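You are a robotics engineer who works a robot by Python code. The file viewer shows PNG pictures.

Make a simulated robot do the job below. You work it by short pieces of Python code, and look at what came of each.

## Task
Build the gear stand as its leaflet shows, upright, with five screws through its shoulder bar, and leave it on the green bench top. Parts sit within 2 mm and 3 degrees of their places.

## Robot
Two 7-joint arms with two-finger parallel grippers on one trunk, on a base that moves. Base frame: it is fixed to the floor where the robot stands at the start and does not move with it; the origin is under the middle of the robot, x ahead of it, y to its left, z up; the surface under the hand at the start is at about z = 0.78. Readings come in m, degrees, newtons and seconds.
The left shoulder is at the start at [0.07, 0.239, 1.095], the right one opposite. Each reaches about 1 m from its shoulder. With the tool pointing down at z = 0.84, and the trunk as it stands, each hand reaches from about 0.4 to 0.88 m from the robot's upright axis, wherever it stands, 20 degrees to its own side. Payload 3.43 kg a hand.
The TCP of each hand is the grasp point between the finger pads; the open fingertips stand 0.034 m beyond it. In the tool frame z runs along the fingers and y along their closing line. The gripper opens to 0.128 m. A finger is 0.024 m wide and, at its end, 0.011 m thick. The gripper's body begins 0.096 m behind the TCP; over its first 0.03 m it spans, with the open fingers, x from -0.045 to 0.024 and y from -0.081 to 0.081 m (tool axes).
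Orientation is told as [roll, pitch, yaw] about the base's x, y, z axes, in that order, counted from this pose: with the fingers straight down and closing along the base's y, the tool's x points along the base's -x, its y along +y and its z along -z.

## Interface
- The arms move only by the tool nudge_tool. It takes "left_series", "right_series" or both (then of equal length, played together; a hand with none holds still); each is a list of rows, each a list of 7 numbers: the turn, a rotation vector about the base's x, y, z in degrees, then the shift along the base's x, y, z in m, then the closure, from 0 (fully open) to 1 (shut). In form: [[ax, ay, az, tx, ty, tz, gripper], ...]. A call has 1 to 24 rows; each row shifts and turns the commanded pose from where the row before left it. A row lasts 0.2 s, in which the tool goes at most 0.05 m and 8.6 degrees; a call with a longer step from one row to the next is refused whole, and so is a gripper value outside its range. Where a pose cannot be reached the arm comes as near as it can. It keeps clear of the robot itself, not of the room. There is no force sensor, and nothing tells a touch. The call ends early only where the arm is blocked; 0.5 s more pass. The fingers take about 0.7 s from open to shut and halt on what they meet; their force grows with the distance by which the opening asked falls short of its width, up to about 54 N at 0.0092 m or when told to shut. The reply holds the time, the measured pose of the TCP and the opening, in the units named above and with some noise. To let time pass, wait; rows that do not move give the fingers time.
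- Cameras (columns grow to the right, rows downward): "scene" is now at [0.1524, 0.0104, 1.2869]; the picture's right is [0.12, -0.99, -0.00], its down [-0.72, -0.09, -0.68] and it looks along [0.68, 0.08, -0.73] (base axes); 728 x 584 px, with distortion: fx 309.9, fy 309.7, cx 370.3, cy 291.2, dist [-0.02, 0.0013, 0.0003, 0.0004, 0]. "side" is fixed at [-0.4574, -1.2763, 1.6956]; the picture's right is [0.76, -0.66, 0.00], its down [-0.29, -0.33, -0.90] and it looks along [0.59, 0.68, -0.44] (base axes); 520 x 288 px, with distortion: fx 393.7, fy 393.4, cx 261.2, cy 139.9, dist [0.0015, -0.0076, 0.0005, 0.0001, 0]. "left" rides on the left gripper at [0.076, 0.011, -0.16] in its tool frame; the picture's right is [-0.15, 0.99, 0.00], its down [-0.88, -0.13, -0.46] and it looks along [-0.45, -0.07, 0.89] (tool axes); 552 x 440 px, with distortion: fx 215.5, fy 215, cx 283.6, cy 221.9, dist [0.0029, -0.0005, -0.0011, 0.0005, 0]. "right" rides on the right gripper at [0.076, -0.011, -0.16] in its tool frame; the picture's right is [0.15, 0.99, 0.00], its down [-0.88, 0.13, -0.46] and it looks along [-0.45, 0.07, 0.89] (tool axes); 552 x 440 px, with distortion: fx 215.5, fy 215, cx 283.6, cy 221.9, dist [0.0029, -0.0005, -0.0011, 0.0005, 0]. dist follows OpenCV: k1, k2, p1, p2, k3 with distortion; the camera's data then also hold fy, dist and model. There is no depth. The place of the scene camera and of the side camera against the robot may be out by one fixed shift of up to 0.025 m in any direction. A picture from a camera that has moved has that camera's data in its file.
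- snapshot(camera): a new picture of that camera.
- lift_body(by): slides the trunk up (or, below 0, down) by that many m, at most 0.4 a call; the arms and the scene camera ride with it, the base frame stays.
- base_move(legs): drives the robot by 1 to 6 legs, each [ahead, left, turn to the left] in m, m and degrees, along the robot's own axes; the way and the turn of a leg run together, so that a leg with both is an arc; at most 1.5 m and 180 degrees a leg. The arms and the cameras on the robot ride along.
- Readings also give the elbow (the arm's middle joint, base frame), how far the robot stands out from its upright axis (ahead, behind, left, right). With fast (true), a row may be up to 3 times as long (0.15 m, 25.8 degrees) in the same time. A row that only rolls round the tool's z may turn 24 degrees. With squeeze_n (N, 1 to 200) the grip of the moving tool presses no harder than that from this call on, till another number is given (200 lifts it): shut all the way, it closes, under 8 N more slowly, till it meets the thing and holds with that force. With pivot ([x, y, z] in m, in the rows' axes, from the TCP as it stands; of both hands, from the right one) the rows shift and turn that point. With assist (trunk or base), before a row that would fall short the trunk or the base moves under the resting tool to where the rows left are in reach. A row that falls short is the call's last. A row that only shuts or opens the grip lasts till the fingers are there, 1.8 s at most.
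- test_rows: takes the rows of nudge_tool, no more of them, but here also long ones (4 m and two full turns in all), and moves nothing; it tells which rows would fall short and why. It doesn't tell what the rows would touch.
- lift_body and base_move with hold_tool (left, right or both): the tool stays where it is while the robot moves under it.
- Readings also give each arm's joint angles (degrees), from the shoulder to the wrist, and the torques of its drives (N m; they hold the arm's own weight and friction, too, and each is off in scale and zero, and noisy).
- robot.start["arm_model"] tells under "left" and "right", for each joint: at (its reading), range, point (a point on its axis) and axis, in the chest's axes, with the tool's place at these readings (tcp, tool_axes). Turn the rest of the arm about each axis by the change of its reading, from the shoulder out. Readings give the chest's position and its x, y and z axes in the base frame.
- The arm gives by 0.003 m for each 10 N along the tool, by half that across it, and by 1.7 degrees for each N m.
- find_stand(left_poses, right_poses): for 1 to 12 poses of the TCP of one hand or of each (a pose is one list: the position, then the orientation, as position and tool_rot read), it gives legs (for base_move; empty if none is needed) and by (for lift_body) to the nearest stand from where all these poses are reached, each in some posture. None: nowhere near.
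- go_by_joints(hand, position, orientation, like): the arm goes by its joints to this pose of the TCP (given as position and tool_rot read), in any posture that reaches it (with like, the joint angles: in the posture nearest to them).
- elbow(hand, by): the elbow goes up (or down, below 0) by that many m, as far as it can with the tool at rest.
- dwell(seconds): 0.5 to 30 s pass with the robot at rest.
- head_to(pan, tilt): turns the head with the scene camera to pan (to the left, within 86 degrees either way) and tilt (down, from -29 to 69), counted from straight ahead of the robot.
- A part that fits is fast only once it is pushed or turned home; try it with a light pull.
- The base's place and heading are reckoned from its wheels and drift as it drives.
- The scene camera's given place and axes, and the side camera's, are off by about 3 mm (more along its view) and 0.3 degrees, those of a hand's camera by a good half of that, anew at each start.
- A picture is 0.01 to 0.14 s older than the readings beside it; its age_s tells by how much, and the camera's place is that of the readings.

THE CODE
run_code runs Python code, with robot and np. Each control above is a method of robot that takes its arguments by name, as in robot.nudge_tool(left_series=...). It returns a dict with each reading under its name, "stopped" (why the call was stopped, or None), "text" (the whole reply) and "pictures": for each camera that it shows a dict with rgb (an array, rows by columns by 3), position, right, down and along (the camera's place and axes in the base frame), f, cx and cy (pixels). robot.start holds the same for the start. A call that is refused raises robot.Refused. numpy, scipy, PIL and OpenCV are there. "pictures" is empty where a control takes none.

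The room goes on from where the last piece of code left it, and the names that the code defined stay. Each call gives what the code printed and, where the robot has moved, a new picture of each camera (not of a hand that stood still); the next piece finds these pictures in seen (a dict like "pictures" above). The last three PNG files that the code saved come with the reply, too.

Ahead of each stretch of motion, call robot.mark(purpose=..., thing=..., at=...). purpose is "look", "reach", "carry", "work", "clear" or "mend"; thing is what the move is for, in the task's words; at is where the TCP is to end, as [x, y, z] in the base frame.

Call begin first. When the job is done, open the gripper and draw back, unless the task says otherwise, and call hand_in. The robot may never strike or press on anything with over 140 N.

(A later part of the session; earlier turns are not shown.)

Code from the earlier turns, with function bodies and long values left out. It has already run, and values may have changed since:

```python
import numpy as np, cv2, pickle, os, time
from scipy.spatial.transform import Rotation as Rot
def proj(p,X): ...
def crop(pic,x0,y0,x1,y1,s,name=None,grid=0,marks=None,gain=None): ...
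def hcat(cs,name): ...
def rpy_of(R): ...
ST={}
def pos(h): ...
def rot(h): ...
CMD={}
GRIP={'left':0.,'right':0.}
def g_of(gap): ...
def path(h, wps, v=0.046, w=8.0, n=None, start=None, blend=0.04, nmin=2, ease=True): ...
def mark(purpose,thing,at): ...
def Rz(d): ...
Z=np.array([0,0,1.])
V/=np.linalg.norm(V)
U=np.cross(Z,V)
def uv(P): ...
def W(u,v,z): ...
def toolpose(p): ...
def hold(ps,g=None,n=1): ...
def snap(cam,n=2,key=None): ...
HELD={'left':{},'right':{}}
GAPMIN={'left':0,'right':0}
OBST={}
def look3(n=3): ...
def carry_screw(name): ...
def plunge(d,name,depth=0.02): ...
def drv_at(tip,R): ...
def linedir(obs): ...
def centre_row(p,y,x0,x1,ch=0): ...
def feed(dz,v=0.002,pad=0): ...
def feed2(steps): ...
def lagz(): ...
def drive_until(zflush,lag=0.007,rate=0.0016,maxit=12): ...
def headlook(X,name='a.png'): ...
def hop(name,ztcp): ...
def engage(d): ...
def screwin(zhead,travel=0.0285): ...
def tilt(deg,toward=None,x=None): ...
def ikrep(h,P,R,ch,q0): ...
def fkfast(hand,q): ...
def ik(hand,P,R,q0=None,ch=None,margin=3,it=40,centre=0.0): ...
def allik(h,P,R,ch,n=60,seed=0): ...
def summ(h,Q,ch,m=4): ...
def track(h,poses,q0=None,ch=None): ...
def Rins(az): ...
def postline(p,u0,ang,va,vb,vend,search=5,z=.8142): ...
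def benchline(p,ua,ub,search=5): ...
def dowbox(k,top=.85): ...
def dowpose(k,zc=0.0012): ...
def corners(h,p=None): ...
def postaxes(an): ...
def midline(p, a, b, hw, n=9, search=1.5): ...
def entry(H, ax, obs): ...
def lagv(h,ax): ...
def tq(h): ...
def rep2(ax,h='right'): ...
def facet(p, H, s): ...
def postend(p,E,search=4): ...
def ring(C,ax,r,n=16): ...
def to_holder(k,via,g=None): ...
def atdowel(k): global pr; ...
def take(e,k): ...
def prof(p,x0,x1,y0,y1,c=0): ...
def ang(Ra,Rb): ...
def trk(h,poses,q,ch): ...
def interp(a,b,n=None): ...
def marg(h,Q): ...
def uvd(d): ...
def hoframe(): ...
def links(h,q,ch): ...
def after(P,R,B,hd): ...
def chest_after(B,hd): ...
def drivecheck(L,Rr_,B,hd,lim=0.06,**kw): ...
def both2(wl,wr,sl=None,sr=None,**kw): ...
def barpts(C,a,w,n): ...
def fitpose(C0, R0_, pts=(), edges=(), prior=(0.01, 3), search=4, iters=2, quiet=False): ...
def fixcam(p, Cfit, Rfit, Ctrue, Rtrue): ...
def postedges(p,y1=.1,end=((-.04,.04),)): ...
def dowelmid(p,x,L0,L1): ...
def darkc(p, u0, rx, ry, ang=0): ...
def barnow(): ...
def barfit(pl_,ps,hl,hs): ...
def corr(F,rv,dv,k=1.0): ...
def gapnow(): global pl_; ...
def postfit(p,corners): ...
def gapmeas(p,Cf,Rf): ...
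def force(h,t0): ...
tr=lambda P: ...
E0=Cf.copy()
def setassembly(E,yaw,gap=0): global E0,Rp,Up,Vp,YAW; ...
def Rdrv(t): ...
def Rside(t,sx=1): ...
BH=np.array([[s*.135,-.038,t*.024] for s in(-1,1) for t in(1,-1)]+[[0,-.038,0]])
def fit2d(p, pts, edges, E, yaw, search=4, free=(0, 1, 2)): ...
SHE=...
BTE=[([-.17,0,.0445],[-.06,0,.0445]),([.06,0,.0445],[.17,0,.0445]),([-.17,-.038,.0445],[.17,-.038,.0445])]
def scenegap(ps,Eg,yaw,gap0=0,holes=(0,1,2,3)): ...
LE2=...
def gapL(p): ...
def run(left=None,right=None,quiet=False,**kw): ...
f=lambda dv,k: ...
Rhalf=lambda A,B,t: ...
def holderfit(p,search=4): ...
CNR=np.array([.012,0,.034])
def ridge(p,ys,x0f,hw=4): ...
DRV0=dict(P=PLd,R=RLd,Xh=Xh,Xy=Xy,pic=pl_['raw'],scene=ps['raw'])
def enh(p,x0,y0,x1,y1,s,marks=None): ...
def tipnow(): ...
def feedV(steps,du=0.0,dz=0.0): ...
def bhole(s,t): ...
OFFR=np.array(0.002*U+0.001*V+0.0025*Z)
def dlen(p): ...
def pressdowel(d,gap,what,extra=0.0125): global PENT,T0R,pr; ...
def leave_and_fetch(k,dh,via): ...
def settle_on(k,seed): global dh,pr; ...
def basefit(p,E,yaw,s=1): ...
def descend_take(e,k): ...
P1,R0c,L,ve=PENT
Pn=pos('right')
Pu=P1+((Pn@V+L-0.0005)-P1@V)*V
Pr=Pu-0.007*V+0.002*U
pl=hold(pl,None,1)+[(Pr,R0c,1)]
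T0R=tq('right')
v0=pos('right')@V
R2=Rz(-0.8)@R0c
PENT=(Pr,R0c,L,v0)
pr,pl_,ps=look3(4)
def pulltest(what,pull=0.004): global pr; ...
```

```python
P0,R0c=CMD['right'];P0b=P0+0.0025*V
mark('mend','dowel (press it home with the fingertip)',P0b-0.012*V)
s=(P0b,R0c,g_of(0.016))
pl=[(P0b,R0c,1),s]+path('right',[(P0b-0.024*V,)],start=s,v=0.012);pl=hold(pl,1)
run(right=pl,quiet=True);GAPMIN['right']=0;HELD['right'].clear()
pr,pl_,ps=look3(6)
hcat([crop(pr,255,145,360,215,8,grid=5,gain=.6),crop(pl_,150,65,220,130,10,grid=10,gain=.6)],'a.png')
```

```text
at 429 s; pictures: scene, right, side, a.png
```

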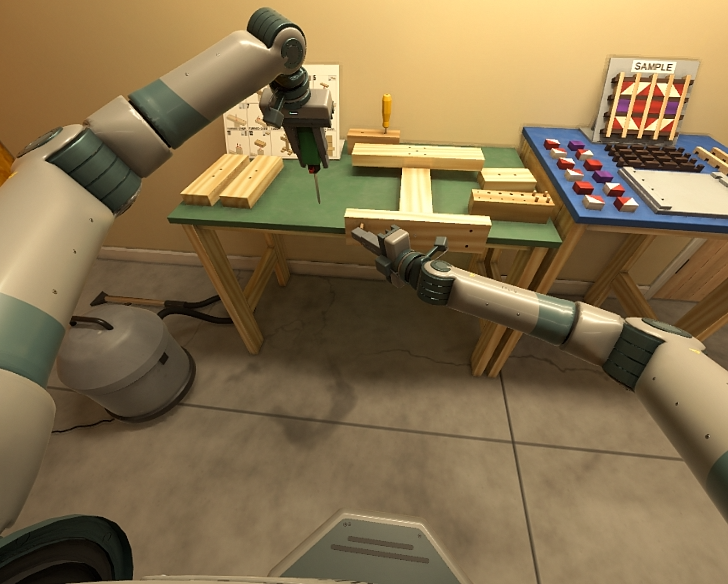

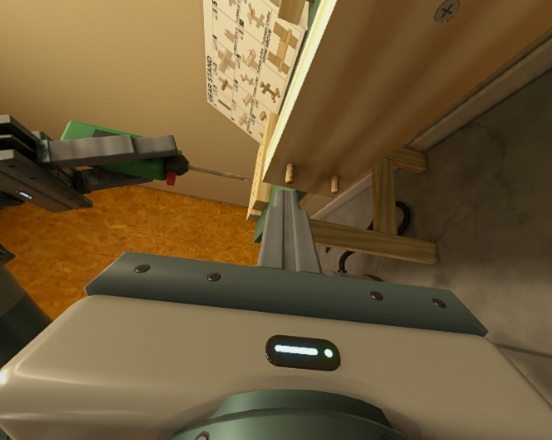

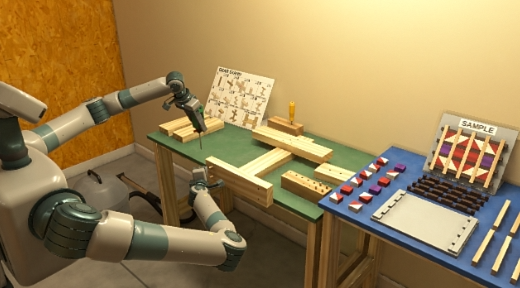

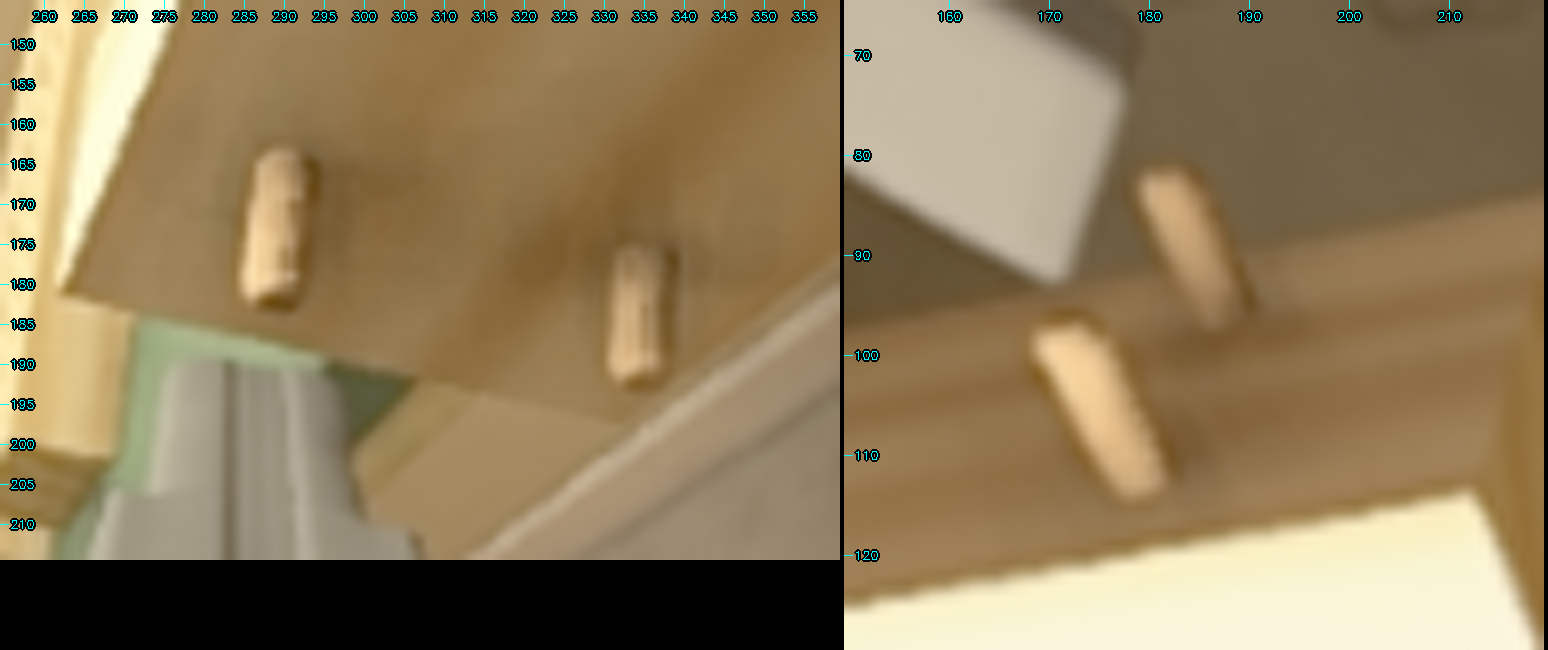

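```python
import inspect
pr,pl_,ps=look3(4)
print(uv(pos('right')),rpy_of(rot('right')),ST['right_finger_gap'],GRIP)
P,R=toolpose(pr);C=P+R@CNR;print('corner',uv(C))
H=bhole(1,1);H2=bhole(1,-1);print(uv(H),uv(H2),OFFR,uvd(OFFR))
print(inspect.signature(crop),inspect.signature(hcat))
crop(pr,230,135,400,245,6,'a.png',grid=10,marks=proj(pr,np.array([C,H+OFFR,H+OFFR-.0167*V,H2+OFFR,H2+OFFR-.0167*V])),gain=.7)
c=proj(pl_,np.array([H]))[0];print(c)
crop(pl_,int(c[0])-60,int(c[1])-40,int(c[0])+60,int(c[1])+60,8,'b.png',grid=10,marks=proj(pl_,np.array([C,H,H-.0167*V,H2,H2-.0167*V])),gain=.8)
from PIL import Image
Image.fromarray(ps['rgb'].clip(0,255).astype('uint8')).resize((1456,1168)).save('c.png')
```

```text
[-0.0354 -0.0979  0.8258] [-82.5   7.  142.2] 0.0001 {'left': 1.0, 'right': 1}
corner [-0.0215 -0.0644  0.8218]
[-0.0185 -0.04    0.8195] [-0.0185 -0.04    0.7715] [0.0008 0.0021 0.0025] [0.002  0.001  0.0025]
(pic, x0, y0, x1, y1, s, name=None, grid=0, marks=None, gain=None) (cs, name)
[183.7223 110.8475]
at 429 s; pictures: a.png, b.png, c.png
```

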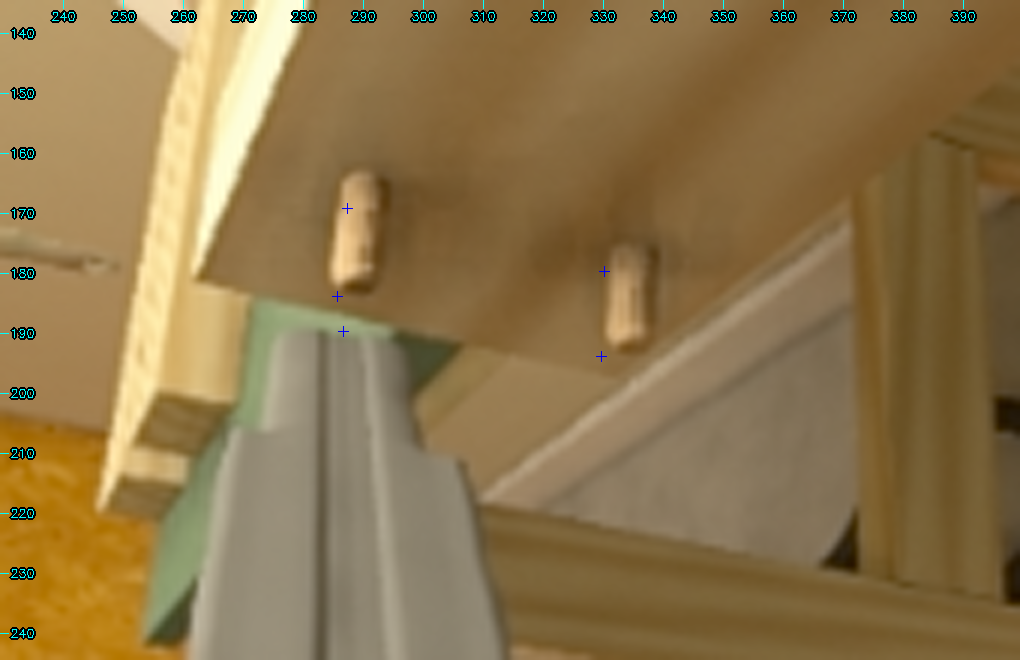

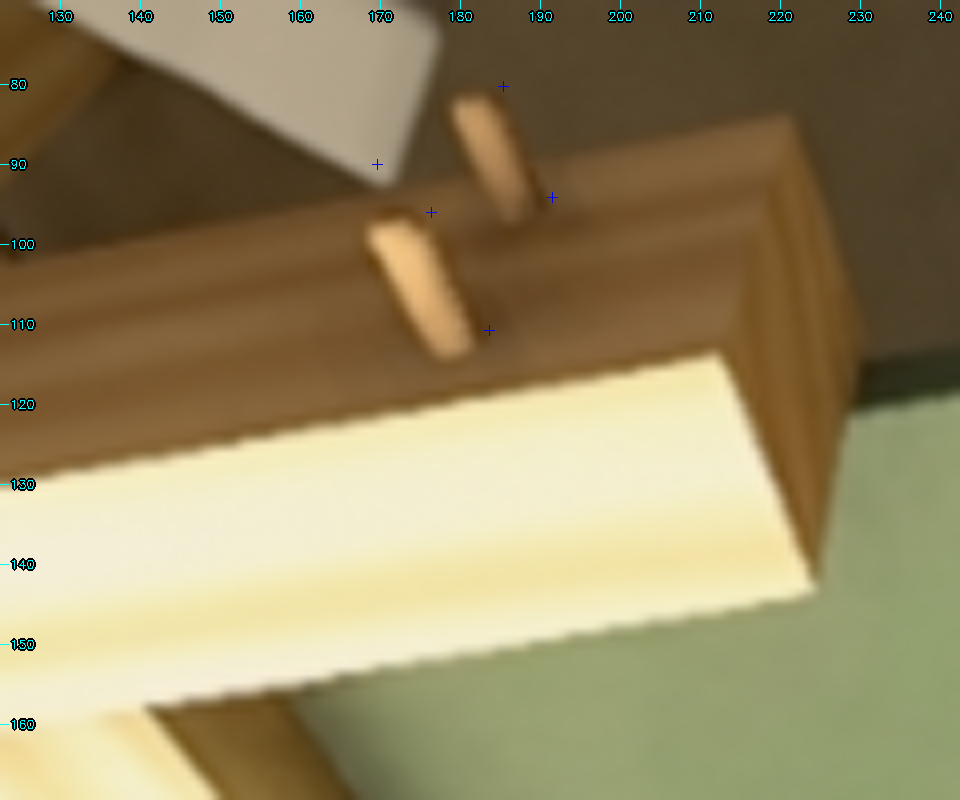

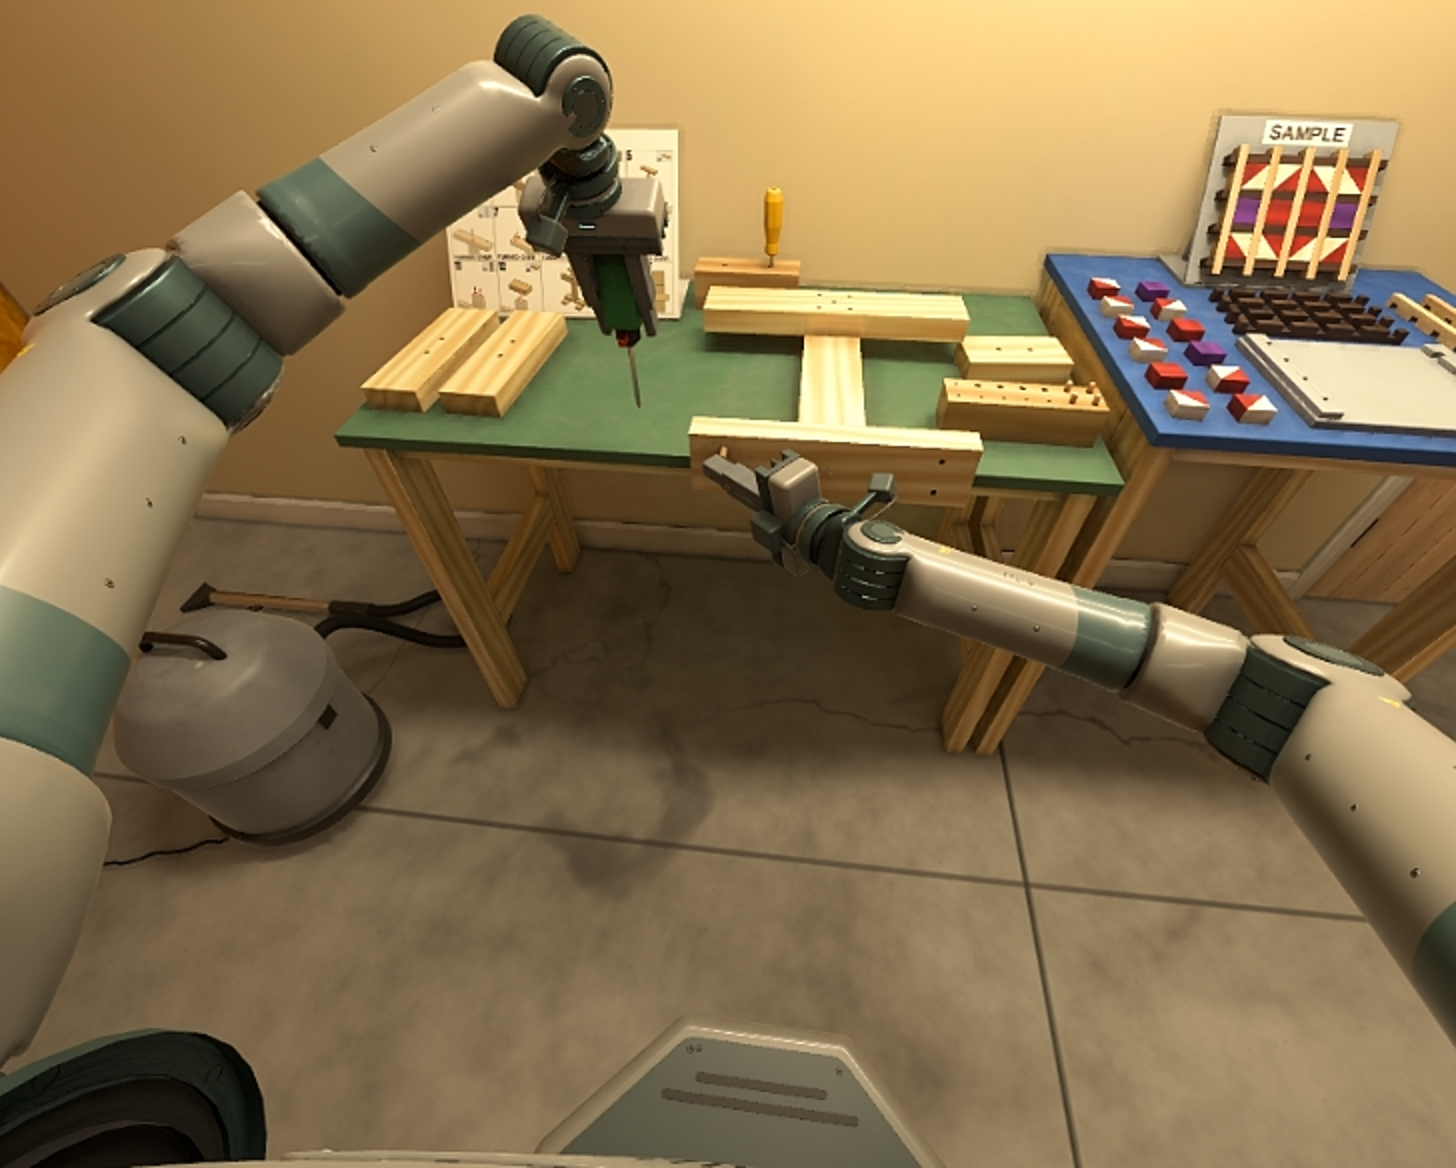

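```python
P0,R0c=CMD['right'];L=(CMD['right'][0]-pos('right'))@V;T0R=tq('right');v0=pos('right')@V
print('L',L, (CMD['right'][0]-pos('right')).round(4))
mark('work','press the upper foot dowel home',P0+0.0075*V)
R2=Rz(-0.8)@R0c
pl=path('right',[(P0+0.005*V,)],v=0.004)
pl+=path('right',[(P0+0.0235*V-0.002*U+(R0c-R2)@CNR,R2)],start=pl[-1],v=0.004)
r=run(right=pl,quiet=True)
print(r['stopped'],'went',round((pos('right')@V-v0)*1e3,1),'lag',round(((CMD['right'][0]-pos('right'))@V-L)*1e3,1),'F',force('right',T0R)[0])
pr,pl_,ps=look3(4)
crop(pr,230,135,400,245,6,'a.png',grid=10,gain=.7)
crop(pl_,123,70,243,170,8,'b.png',grid=10,gain=.8)
```

```text
L -0.00035708611406665445 [-0.0003 -0.0003 -0.0003]
None went 13.0 lag 10.3 F [-2.1 19.2 -2.3]
at 431 s; pictures: scene, right, side, a.png, b.png
```

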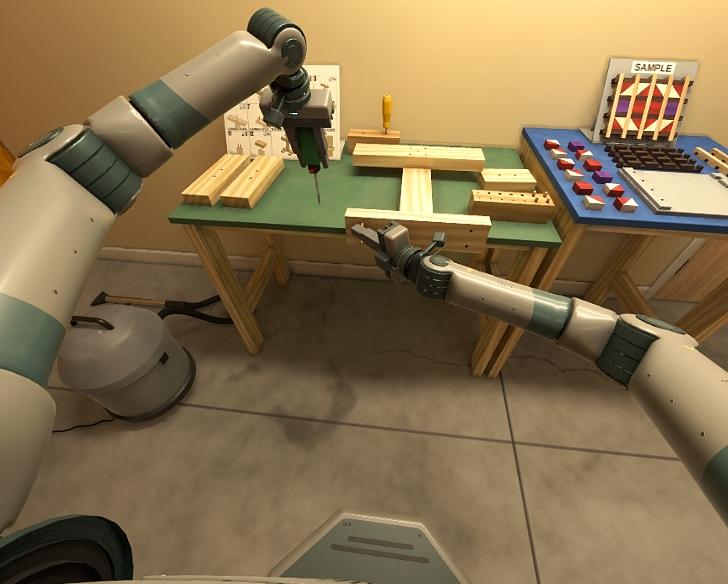

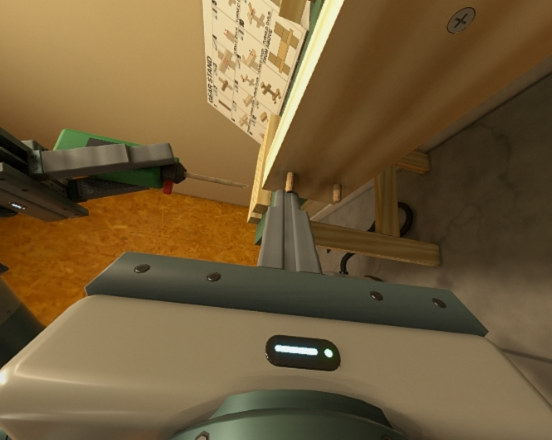

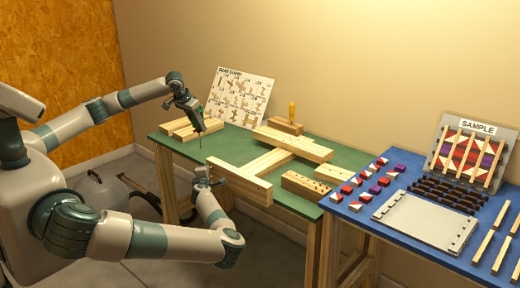

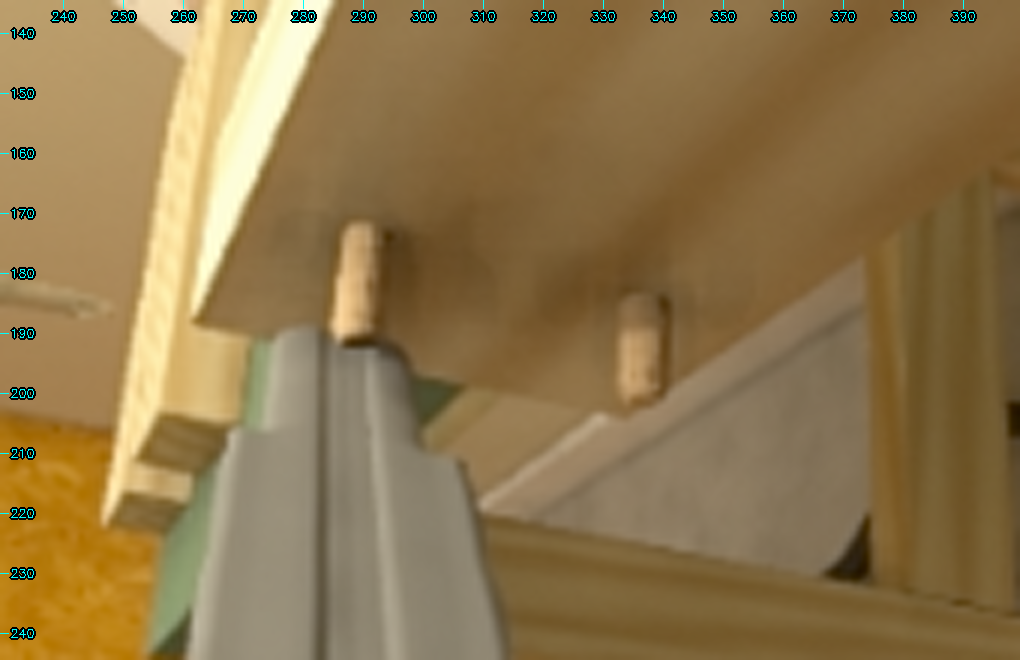

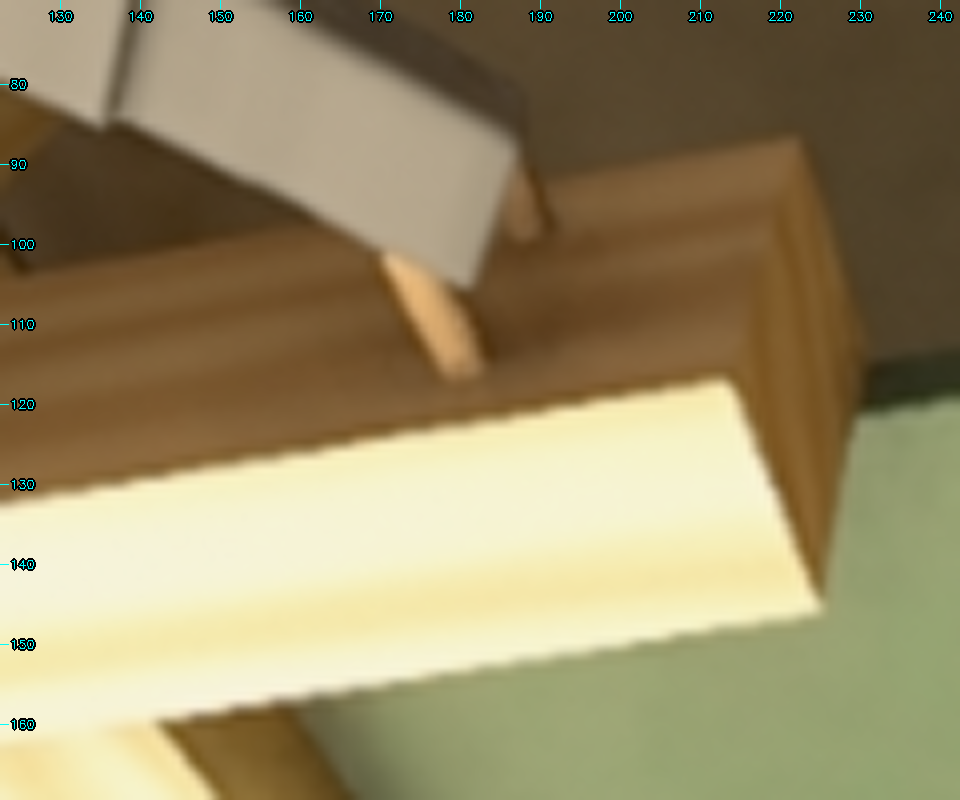

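```python
P,R=toolpose(pr);C=P+R@CNR;print('corner',uv(C),'cmd corner',uv(CMD['right'][0]+CMD['right'][1]@CNR))
print('tool z',uvd(R[:,2]),'x',uvd(R[:,0]),'y',uvd(R[:,1]), 'rot err',np.degrees(Rot.from_matrix(R@CMD['right'][1].T).as_rotvec()))
crop(pr,260,160,350,215,12,'a.png',grid=5,gain=.7,marks=proj(pr,np.array([C])))
crop(pl_,150,80,210,130,16,'b.png',grid=5,gain=.8,marks=proj(pl_,np.array([C,C+.011*Z])))
print(dlen(pr))
```

```text
corner [-0.0178 -0.0505  0.8233] cmd corner [-0.0222 -0.0424  0.8228]
tool z [ 0.7022  0.7008 -0.126 ] x [-0.6906  0.7134  0.1193] y [-0.1735 -0.0032 -0.9848] rot err [-0.0219  0.2694  0.8408]
[(176, 81), (177, 87), (178, 93), (179, 97), (180, 106), (181, 126), (182, 134), (183, 137), (184, 142), (185, 145), (186, 152), (187, 154), (188, 167), (189, 166), (190, 143), (191, 94), (192, 67), (193, 79), (194, 82), (195, 85), (196, 90), (197, 94), (198, 94), (199, 94), (200, 95), (201, 94), (202, 94), (203, 94), (204, 93), (205, 94), (206, 94), (207, 94), (208, 95), (209, 94), (210, 94), (211, 93)]
at 431 s; pictures: a.png, b.png
```

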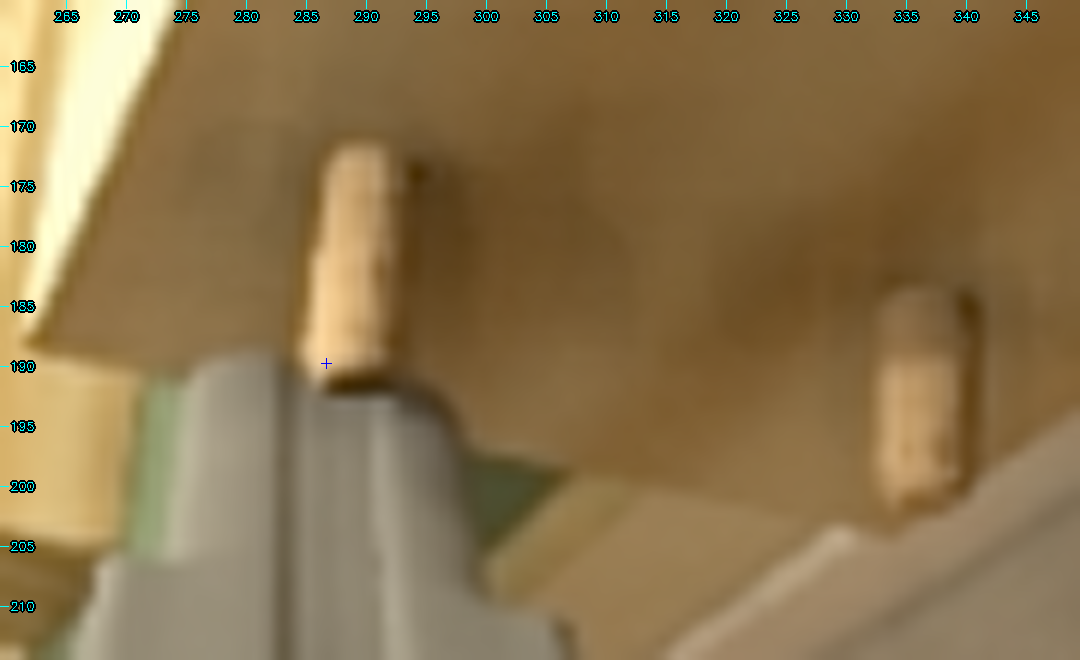

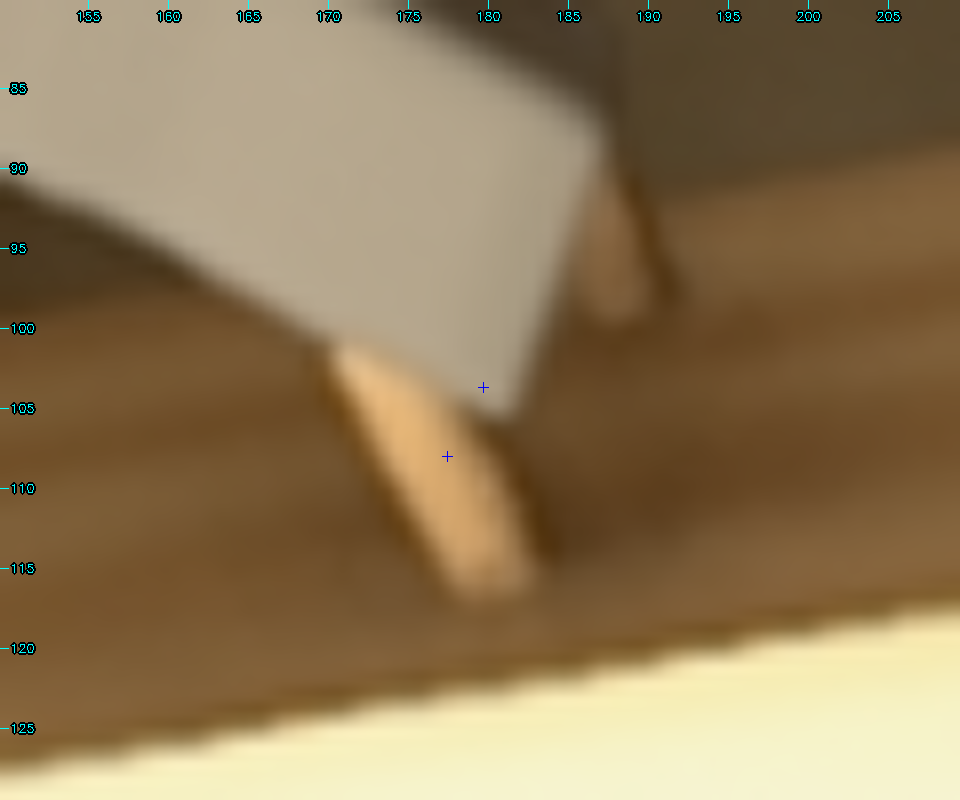

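```python
P0,R0c=CMD['right'];v1=pos('right')@V
R2=Rz(-0.6)@R0c
r=run(right=path('right',[(P0+0.0085*V-0.003*U+(R0c-R2)@CNR,R2)],v=0.004),quiet=True)
print(r['stopped'],'went',round((pos('right')@V-v1)*1e3,1),'lag',round(((CMD['right'][0]-pos('right'))@V-L)*1e3,1),'F',force('right',T0R)[0])
pr,pl_,ps=look3(4)
P,R=toolpose(pr);C=P+R@CNR;print('corner',uv(C))
crop(pr,260,160,350,215,12,'a.png',grid=5,gain=.7,marks=proj(pr,np.array([C])))
crop(pl_,150,80,210,130,16,'b.png',grid=5,gain=.8)
```

```text
None went 4.0 lag 14.7 F [-5.4 31.  -0.6]
corner [-0.0155 -0.0485  0.8229]
at 432 s; pictures: scene, side, a.png, b.png
```

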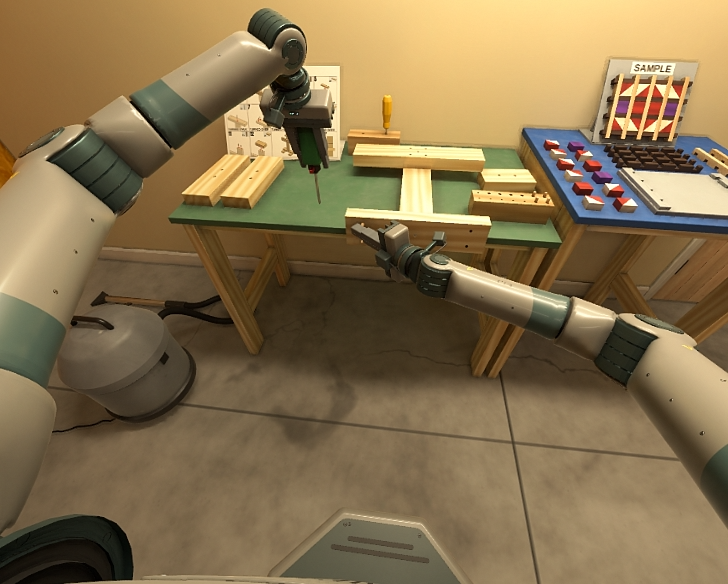

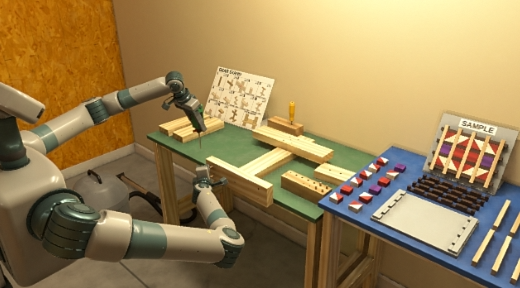

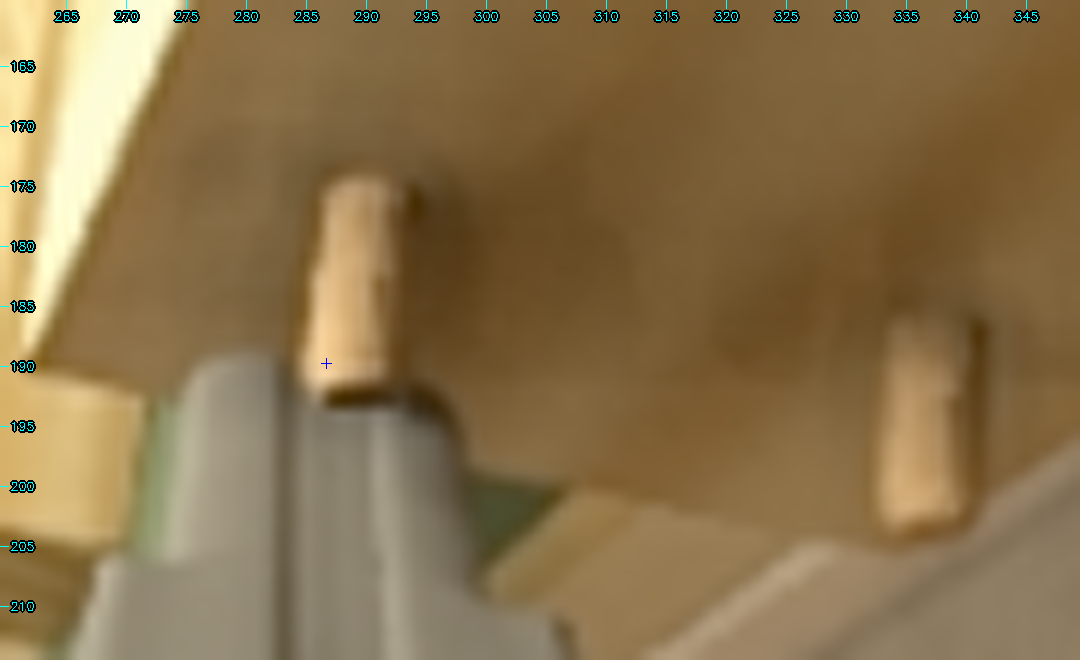

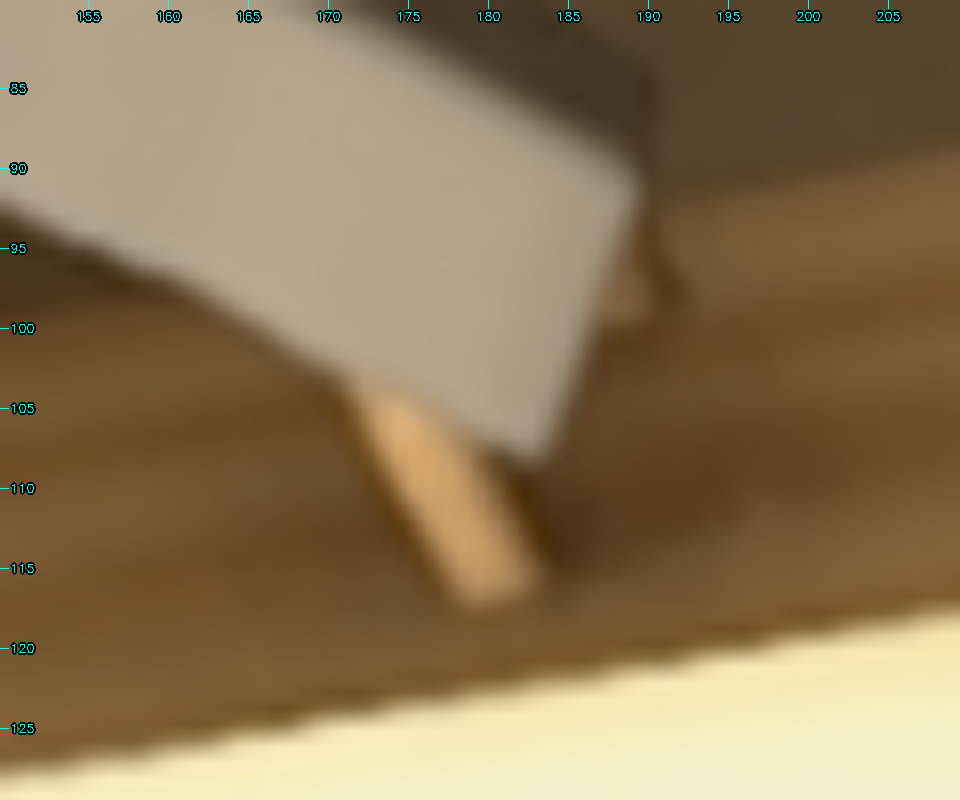

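```python
Rb=Rins(80)
# unload: corner back to the dowel axis, just behind its end
Cb=W(-0.0215,-0.0585,0.8218)
mark('work','unload the upper foot dowel',Cb-Rb@CNR)
r=run(right=path('right',[(Cb-Rb@CNR,Rb)],v=0.012),quiet=True)
pr,pl_,ps=look3(4)
P,R=toolpose(pr);C=P+R@CNR;print('corner',uv(C),force('right',T0R)[0])
crop(pr,260,160,350,215,12,'a.png',grid=5,gain=.7,marks=proj(pr,np.array([C])))
crop(pl_,150,75,210,125,16,'b.png',grid=5,gain=.8,marks=proj(pl_,np.array([C])))
```

```text
corner [-0.0221 -0.0576  0.8213] [ 1.3  0.6 -0.7]
at 433 s; pictures: scene, right, side, a.png, b.png
```

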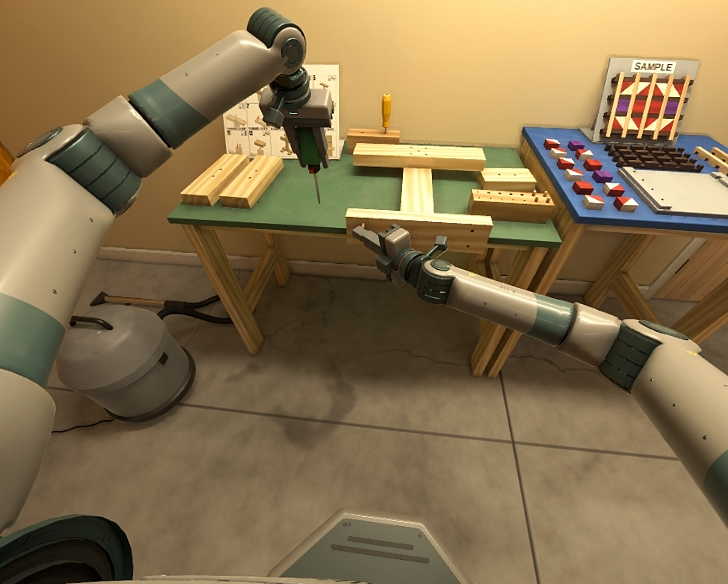

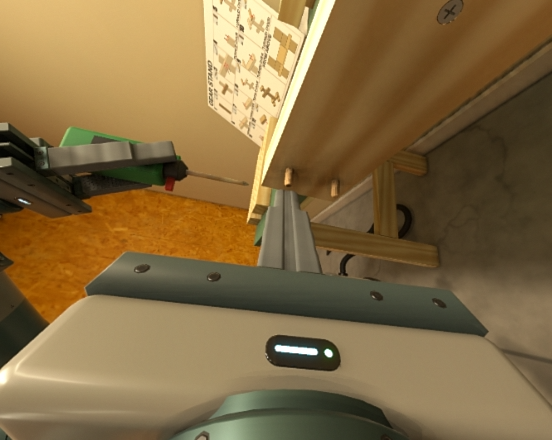

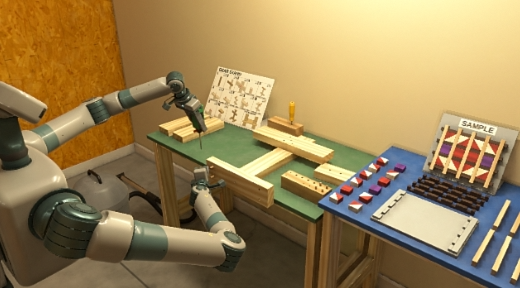

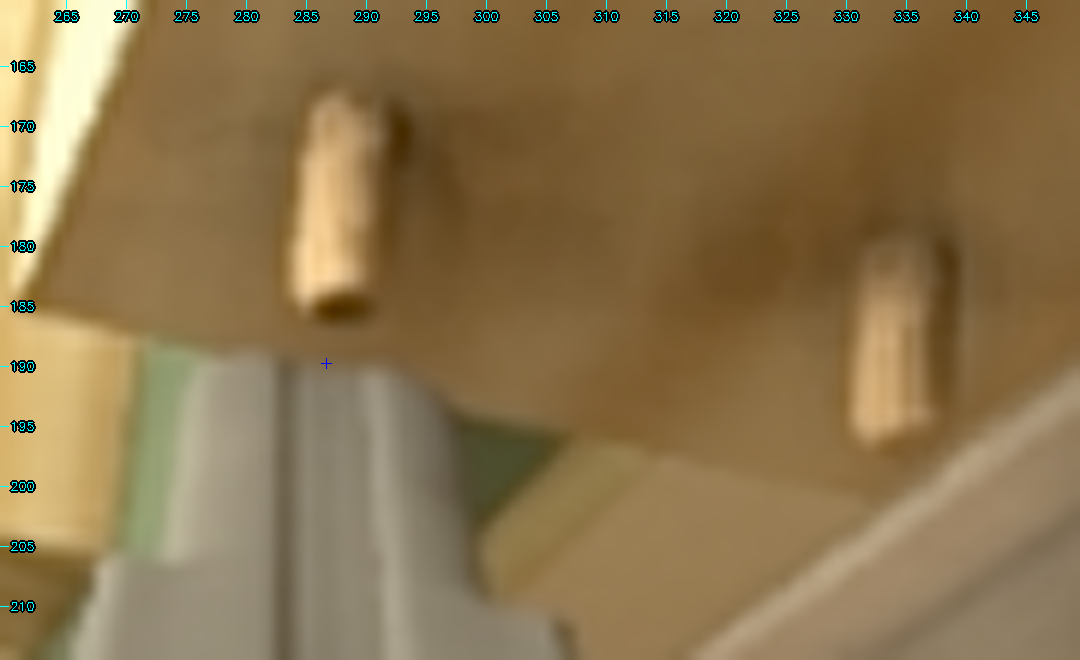

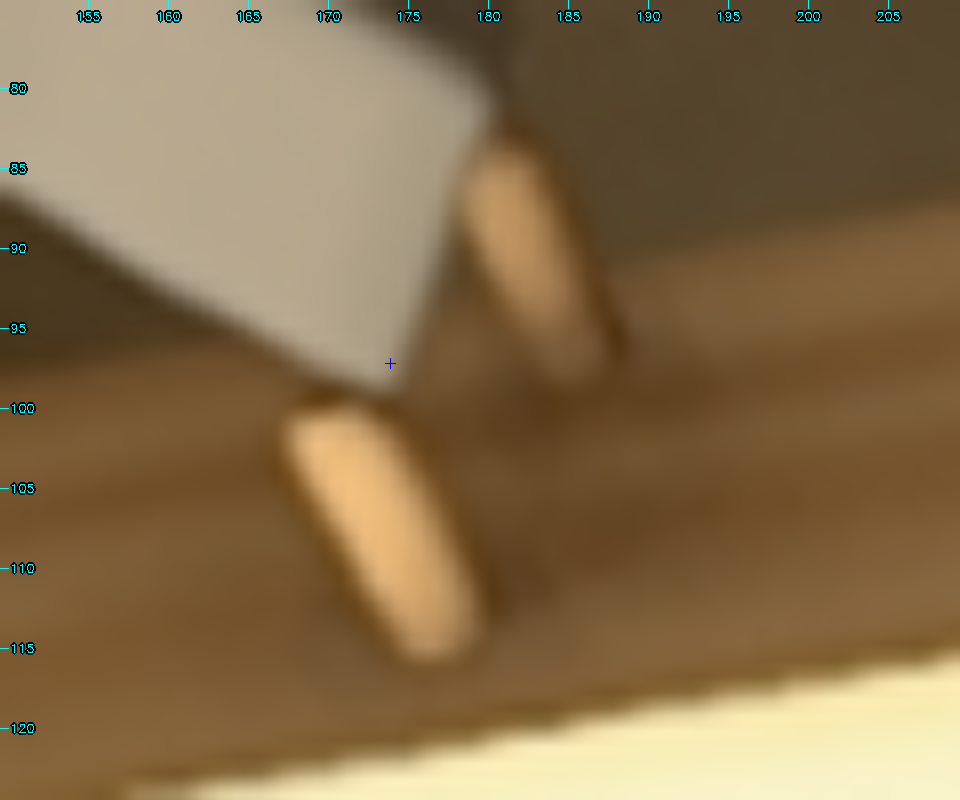

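```python
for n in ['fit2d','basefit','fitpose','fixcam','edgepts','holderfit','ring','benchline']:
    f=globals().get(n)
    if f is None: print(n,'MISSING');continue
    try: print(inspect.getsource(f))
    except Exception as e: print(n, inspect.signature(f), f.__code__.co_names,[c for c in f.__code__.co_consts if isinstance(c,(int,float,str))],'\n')
for k,v in OBST.items(): print(k, v() if callable(v) else (uv(v[0]).round(3),np.round(v[2],3)))
print(HELD, DRV0.keys() if isinstance(DRV0,dict) else [type(x) for x in DRV0])
print(SHE,BTE,LE2,BH)
```

```text
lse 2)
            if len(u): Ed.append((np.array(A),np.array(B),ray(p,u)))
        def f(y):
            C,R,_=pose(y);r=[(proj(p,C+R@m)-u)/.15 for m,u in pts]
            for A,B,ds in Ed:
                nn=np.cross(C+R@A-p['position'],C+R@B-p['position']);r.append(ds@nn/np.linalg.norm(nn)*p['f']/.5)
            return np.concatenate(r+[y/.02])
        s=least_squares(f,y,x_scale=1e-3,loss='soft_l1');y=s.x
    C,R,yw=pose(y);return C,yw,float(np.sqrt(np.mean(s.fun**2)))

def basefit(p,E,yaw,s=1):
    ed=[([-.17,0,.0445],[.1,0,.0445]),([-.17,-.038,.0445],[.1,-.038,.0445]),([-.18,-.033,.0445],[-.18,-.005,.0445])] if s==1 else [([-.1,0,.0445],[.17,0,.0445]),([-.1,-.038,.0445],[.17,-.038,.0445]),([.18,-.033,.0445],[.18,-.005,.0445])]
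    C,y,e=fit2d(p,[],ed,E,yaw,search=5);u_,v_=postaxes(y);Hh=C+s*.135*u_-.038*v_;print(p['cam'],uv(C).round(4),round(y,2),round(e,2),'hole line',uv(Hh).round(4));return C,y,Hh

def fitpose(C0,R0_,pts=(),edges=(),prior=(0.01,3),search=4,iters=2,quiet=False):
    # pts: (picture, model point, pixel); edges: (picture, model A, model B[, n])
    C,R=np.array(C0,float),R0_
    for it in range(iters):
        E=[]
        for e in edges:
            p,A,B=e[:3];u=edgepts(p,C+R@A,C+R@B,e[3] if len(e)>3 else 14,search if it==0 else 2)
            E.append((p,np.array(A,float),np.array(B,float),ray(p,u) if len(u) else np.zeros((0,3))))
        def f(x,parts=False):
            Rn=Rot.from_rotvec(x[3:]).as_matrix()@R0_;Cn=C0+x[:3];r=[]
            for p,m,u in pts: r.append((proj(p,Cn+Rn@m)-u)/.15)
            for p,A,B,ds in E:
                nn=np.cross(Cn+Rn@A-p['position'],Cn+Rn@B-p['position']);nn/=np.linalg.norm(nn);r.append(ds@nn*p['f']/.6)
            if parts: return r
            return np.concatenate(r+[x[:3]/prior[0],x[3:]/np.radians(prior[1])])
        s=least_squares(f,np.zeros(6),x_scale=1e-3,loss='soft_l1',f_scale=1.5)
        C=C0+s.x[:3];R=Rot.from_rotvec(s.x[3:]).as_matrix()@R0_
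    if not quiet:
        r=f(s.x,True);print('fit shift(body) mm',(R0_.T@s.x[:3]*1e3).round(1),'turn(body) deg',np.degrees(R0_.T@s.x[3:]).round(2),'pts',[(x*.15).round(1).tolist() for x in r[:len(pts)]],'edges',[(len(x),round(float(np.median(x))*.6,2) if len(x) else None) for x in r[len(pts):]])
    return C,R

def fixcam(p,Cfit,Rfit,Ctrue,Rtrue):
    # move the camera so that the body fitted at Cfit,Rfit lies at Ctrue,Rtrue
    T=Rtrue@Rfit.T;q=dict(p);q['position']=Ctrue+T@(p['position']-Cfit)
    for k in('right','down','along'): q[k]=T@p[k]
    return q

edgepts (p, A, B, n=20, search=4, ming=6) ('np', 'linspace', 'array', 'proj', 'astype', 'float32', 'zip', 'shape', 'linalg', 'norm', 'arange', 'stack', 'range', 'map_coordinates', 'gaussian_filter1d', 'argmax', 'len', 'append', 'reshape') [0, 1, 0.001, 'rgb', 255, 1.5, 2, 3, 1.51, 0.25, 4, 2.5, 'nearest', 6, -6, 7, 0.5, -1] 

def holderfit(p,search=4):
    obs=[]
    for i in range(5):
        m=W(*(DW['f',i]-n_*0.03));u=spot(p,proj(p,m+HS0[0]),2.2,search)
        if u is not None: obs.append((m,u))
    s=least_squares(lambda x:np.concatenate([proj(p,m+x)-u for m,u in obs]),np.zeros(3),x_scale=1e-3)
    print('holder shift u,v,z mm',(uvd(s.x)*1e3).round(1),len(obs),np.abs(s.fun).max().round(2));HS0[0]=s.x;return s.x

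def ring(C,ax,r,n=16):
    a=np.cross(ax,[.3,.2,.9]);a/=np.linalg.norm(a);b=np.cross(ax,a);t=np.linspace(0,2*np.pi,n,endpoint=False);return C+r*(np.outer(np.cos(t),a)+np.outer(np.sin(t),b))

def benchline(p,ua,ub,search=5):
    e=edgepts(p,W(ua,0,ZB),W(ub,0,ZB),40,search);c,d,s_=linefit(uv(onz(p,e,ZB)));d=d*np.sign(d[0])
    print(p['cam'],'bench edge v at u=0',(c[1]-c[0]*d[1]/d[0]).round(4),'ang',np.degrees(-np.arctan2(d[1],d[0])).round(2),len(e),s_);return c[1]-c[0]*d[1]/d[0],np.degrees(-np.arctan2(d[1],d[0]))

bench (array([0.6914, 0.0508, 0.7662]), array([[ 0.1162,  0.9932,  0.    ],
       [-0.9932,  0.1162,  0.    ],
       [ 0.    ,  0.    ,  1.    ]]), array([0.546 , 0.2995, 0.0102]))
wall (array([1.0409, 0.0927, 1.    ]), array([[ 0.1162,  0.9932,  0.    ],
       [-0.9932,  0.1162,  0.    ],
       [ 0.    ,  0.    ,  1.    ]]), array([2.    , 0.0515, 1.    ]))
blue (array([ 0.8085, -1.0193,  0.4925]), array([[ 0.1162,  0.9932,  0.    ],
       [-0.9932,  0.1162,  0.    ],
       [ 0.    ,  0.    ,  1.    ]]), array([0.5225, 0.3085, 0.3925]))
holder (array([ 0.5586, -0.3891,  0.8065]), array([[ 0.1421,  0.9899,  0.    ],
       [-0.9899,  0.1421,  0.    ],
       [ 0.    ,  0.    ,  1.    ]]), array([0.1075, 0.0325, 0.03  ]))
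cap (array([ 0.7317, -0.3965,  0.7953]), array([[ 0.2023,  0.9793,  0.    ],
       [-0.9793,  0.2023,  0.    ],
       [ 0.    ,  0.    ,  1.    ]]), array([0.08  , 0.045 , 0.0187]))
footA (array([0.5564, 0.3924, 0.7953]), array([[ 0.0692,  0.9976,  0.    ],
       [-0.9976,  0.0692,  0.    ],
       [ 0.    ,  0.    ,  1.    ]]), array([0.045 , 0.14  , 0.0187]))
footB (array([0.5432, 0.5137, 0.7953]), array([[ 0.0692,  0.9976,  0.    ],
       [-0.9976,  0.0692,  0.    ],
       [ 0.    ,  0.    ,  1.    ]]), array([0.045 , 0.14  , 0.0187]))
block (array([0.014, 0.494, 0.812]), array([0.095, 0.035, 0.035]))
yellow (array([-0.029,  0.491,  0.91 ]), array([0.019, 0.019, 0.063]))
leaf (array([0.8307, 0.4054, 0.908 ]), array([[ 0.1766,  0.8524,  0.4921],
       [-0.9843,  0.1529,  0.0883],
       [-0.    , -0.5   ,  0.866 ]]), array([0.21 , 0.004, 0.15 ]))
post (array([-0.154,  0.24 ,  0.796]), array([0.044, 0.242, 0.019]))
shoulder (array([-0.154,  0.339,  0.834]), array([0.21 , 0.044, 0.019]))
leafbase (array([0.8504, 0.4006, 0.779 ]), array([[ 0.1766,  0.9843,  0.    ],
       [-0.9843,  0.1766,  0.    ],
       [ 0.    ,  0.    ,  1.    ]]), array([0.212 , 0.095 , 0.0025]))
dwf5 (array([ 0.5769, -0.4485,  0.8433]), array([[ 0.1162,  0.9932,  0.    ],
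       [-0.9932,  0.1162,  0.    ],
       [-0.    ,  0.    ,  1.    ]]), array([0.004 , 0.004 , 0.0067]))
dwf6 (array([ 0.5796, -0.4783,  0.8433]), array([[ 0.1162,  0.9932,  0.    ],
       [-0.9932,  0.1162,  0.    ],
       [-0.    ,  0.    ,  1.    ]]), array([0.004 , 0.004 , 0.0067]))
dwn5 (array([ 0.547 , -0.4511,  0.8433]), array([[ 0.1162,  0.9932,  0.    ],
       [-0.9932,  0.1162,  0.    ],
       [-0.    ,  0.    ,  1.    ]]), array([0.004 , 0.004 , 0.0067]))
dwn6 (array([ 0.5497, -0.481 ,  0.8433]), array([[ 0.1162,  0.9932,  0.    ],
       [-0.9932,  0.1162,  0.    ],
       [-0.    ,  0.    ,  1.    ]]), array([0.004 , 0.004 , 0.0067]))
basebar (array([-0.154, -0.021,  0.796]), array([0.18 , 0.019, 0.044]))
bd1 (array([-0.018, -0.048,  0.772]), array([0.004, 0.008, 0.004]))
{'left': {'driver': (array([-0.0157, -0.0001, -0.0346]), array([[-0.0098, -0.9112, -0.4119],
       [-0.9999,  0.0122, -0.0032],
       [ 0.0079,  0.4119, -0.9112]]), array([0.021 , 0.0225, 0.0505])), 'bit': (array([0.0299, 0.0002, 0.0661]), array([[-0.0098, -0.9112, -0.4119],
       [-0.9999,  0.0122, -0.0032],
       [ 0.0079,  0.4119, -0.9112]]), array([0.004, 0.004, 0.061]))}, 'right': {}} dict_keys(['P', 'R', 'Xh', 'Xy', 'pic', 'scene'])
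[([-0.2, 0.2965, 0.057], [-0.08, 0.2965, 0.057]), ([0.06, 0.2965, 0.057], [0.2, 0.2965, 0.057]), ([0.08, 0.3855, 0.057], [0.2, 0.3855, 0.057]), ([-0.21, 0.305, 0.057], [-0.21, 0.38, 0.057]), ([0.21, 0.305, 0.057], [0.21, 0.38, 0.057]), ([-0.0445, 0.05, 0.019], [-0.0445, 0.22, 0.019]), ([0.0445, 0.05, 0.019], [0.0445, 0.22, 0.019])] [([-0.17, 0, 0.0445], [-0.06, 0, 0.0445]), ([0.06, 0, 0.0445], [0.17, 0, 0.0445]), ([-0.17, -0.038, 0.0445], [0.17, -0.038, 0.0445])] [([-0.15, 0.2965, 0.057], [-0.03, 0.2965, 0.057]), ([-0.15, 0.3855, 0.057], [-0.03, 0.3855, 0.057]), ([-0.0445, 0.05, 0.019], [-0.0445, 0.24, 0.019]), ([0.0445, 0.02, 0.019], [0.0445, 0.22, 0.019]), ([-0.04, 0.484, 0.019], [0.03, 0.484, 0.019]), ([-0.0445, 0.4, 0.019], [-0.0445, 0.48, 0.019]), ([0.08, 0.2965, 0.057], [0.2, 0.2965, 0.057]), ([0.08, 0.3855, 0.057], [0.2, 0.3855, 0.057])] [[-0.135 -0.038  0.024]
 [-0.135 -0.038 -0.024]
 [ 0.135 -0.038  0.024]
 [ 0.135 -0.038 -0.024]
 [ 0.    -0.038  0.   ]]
at 433 s; pictures: none, as the robot has not moved
```

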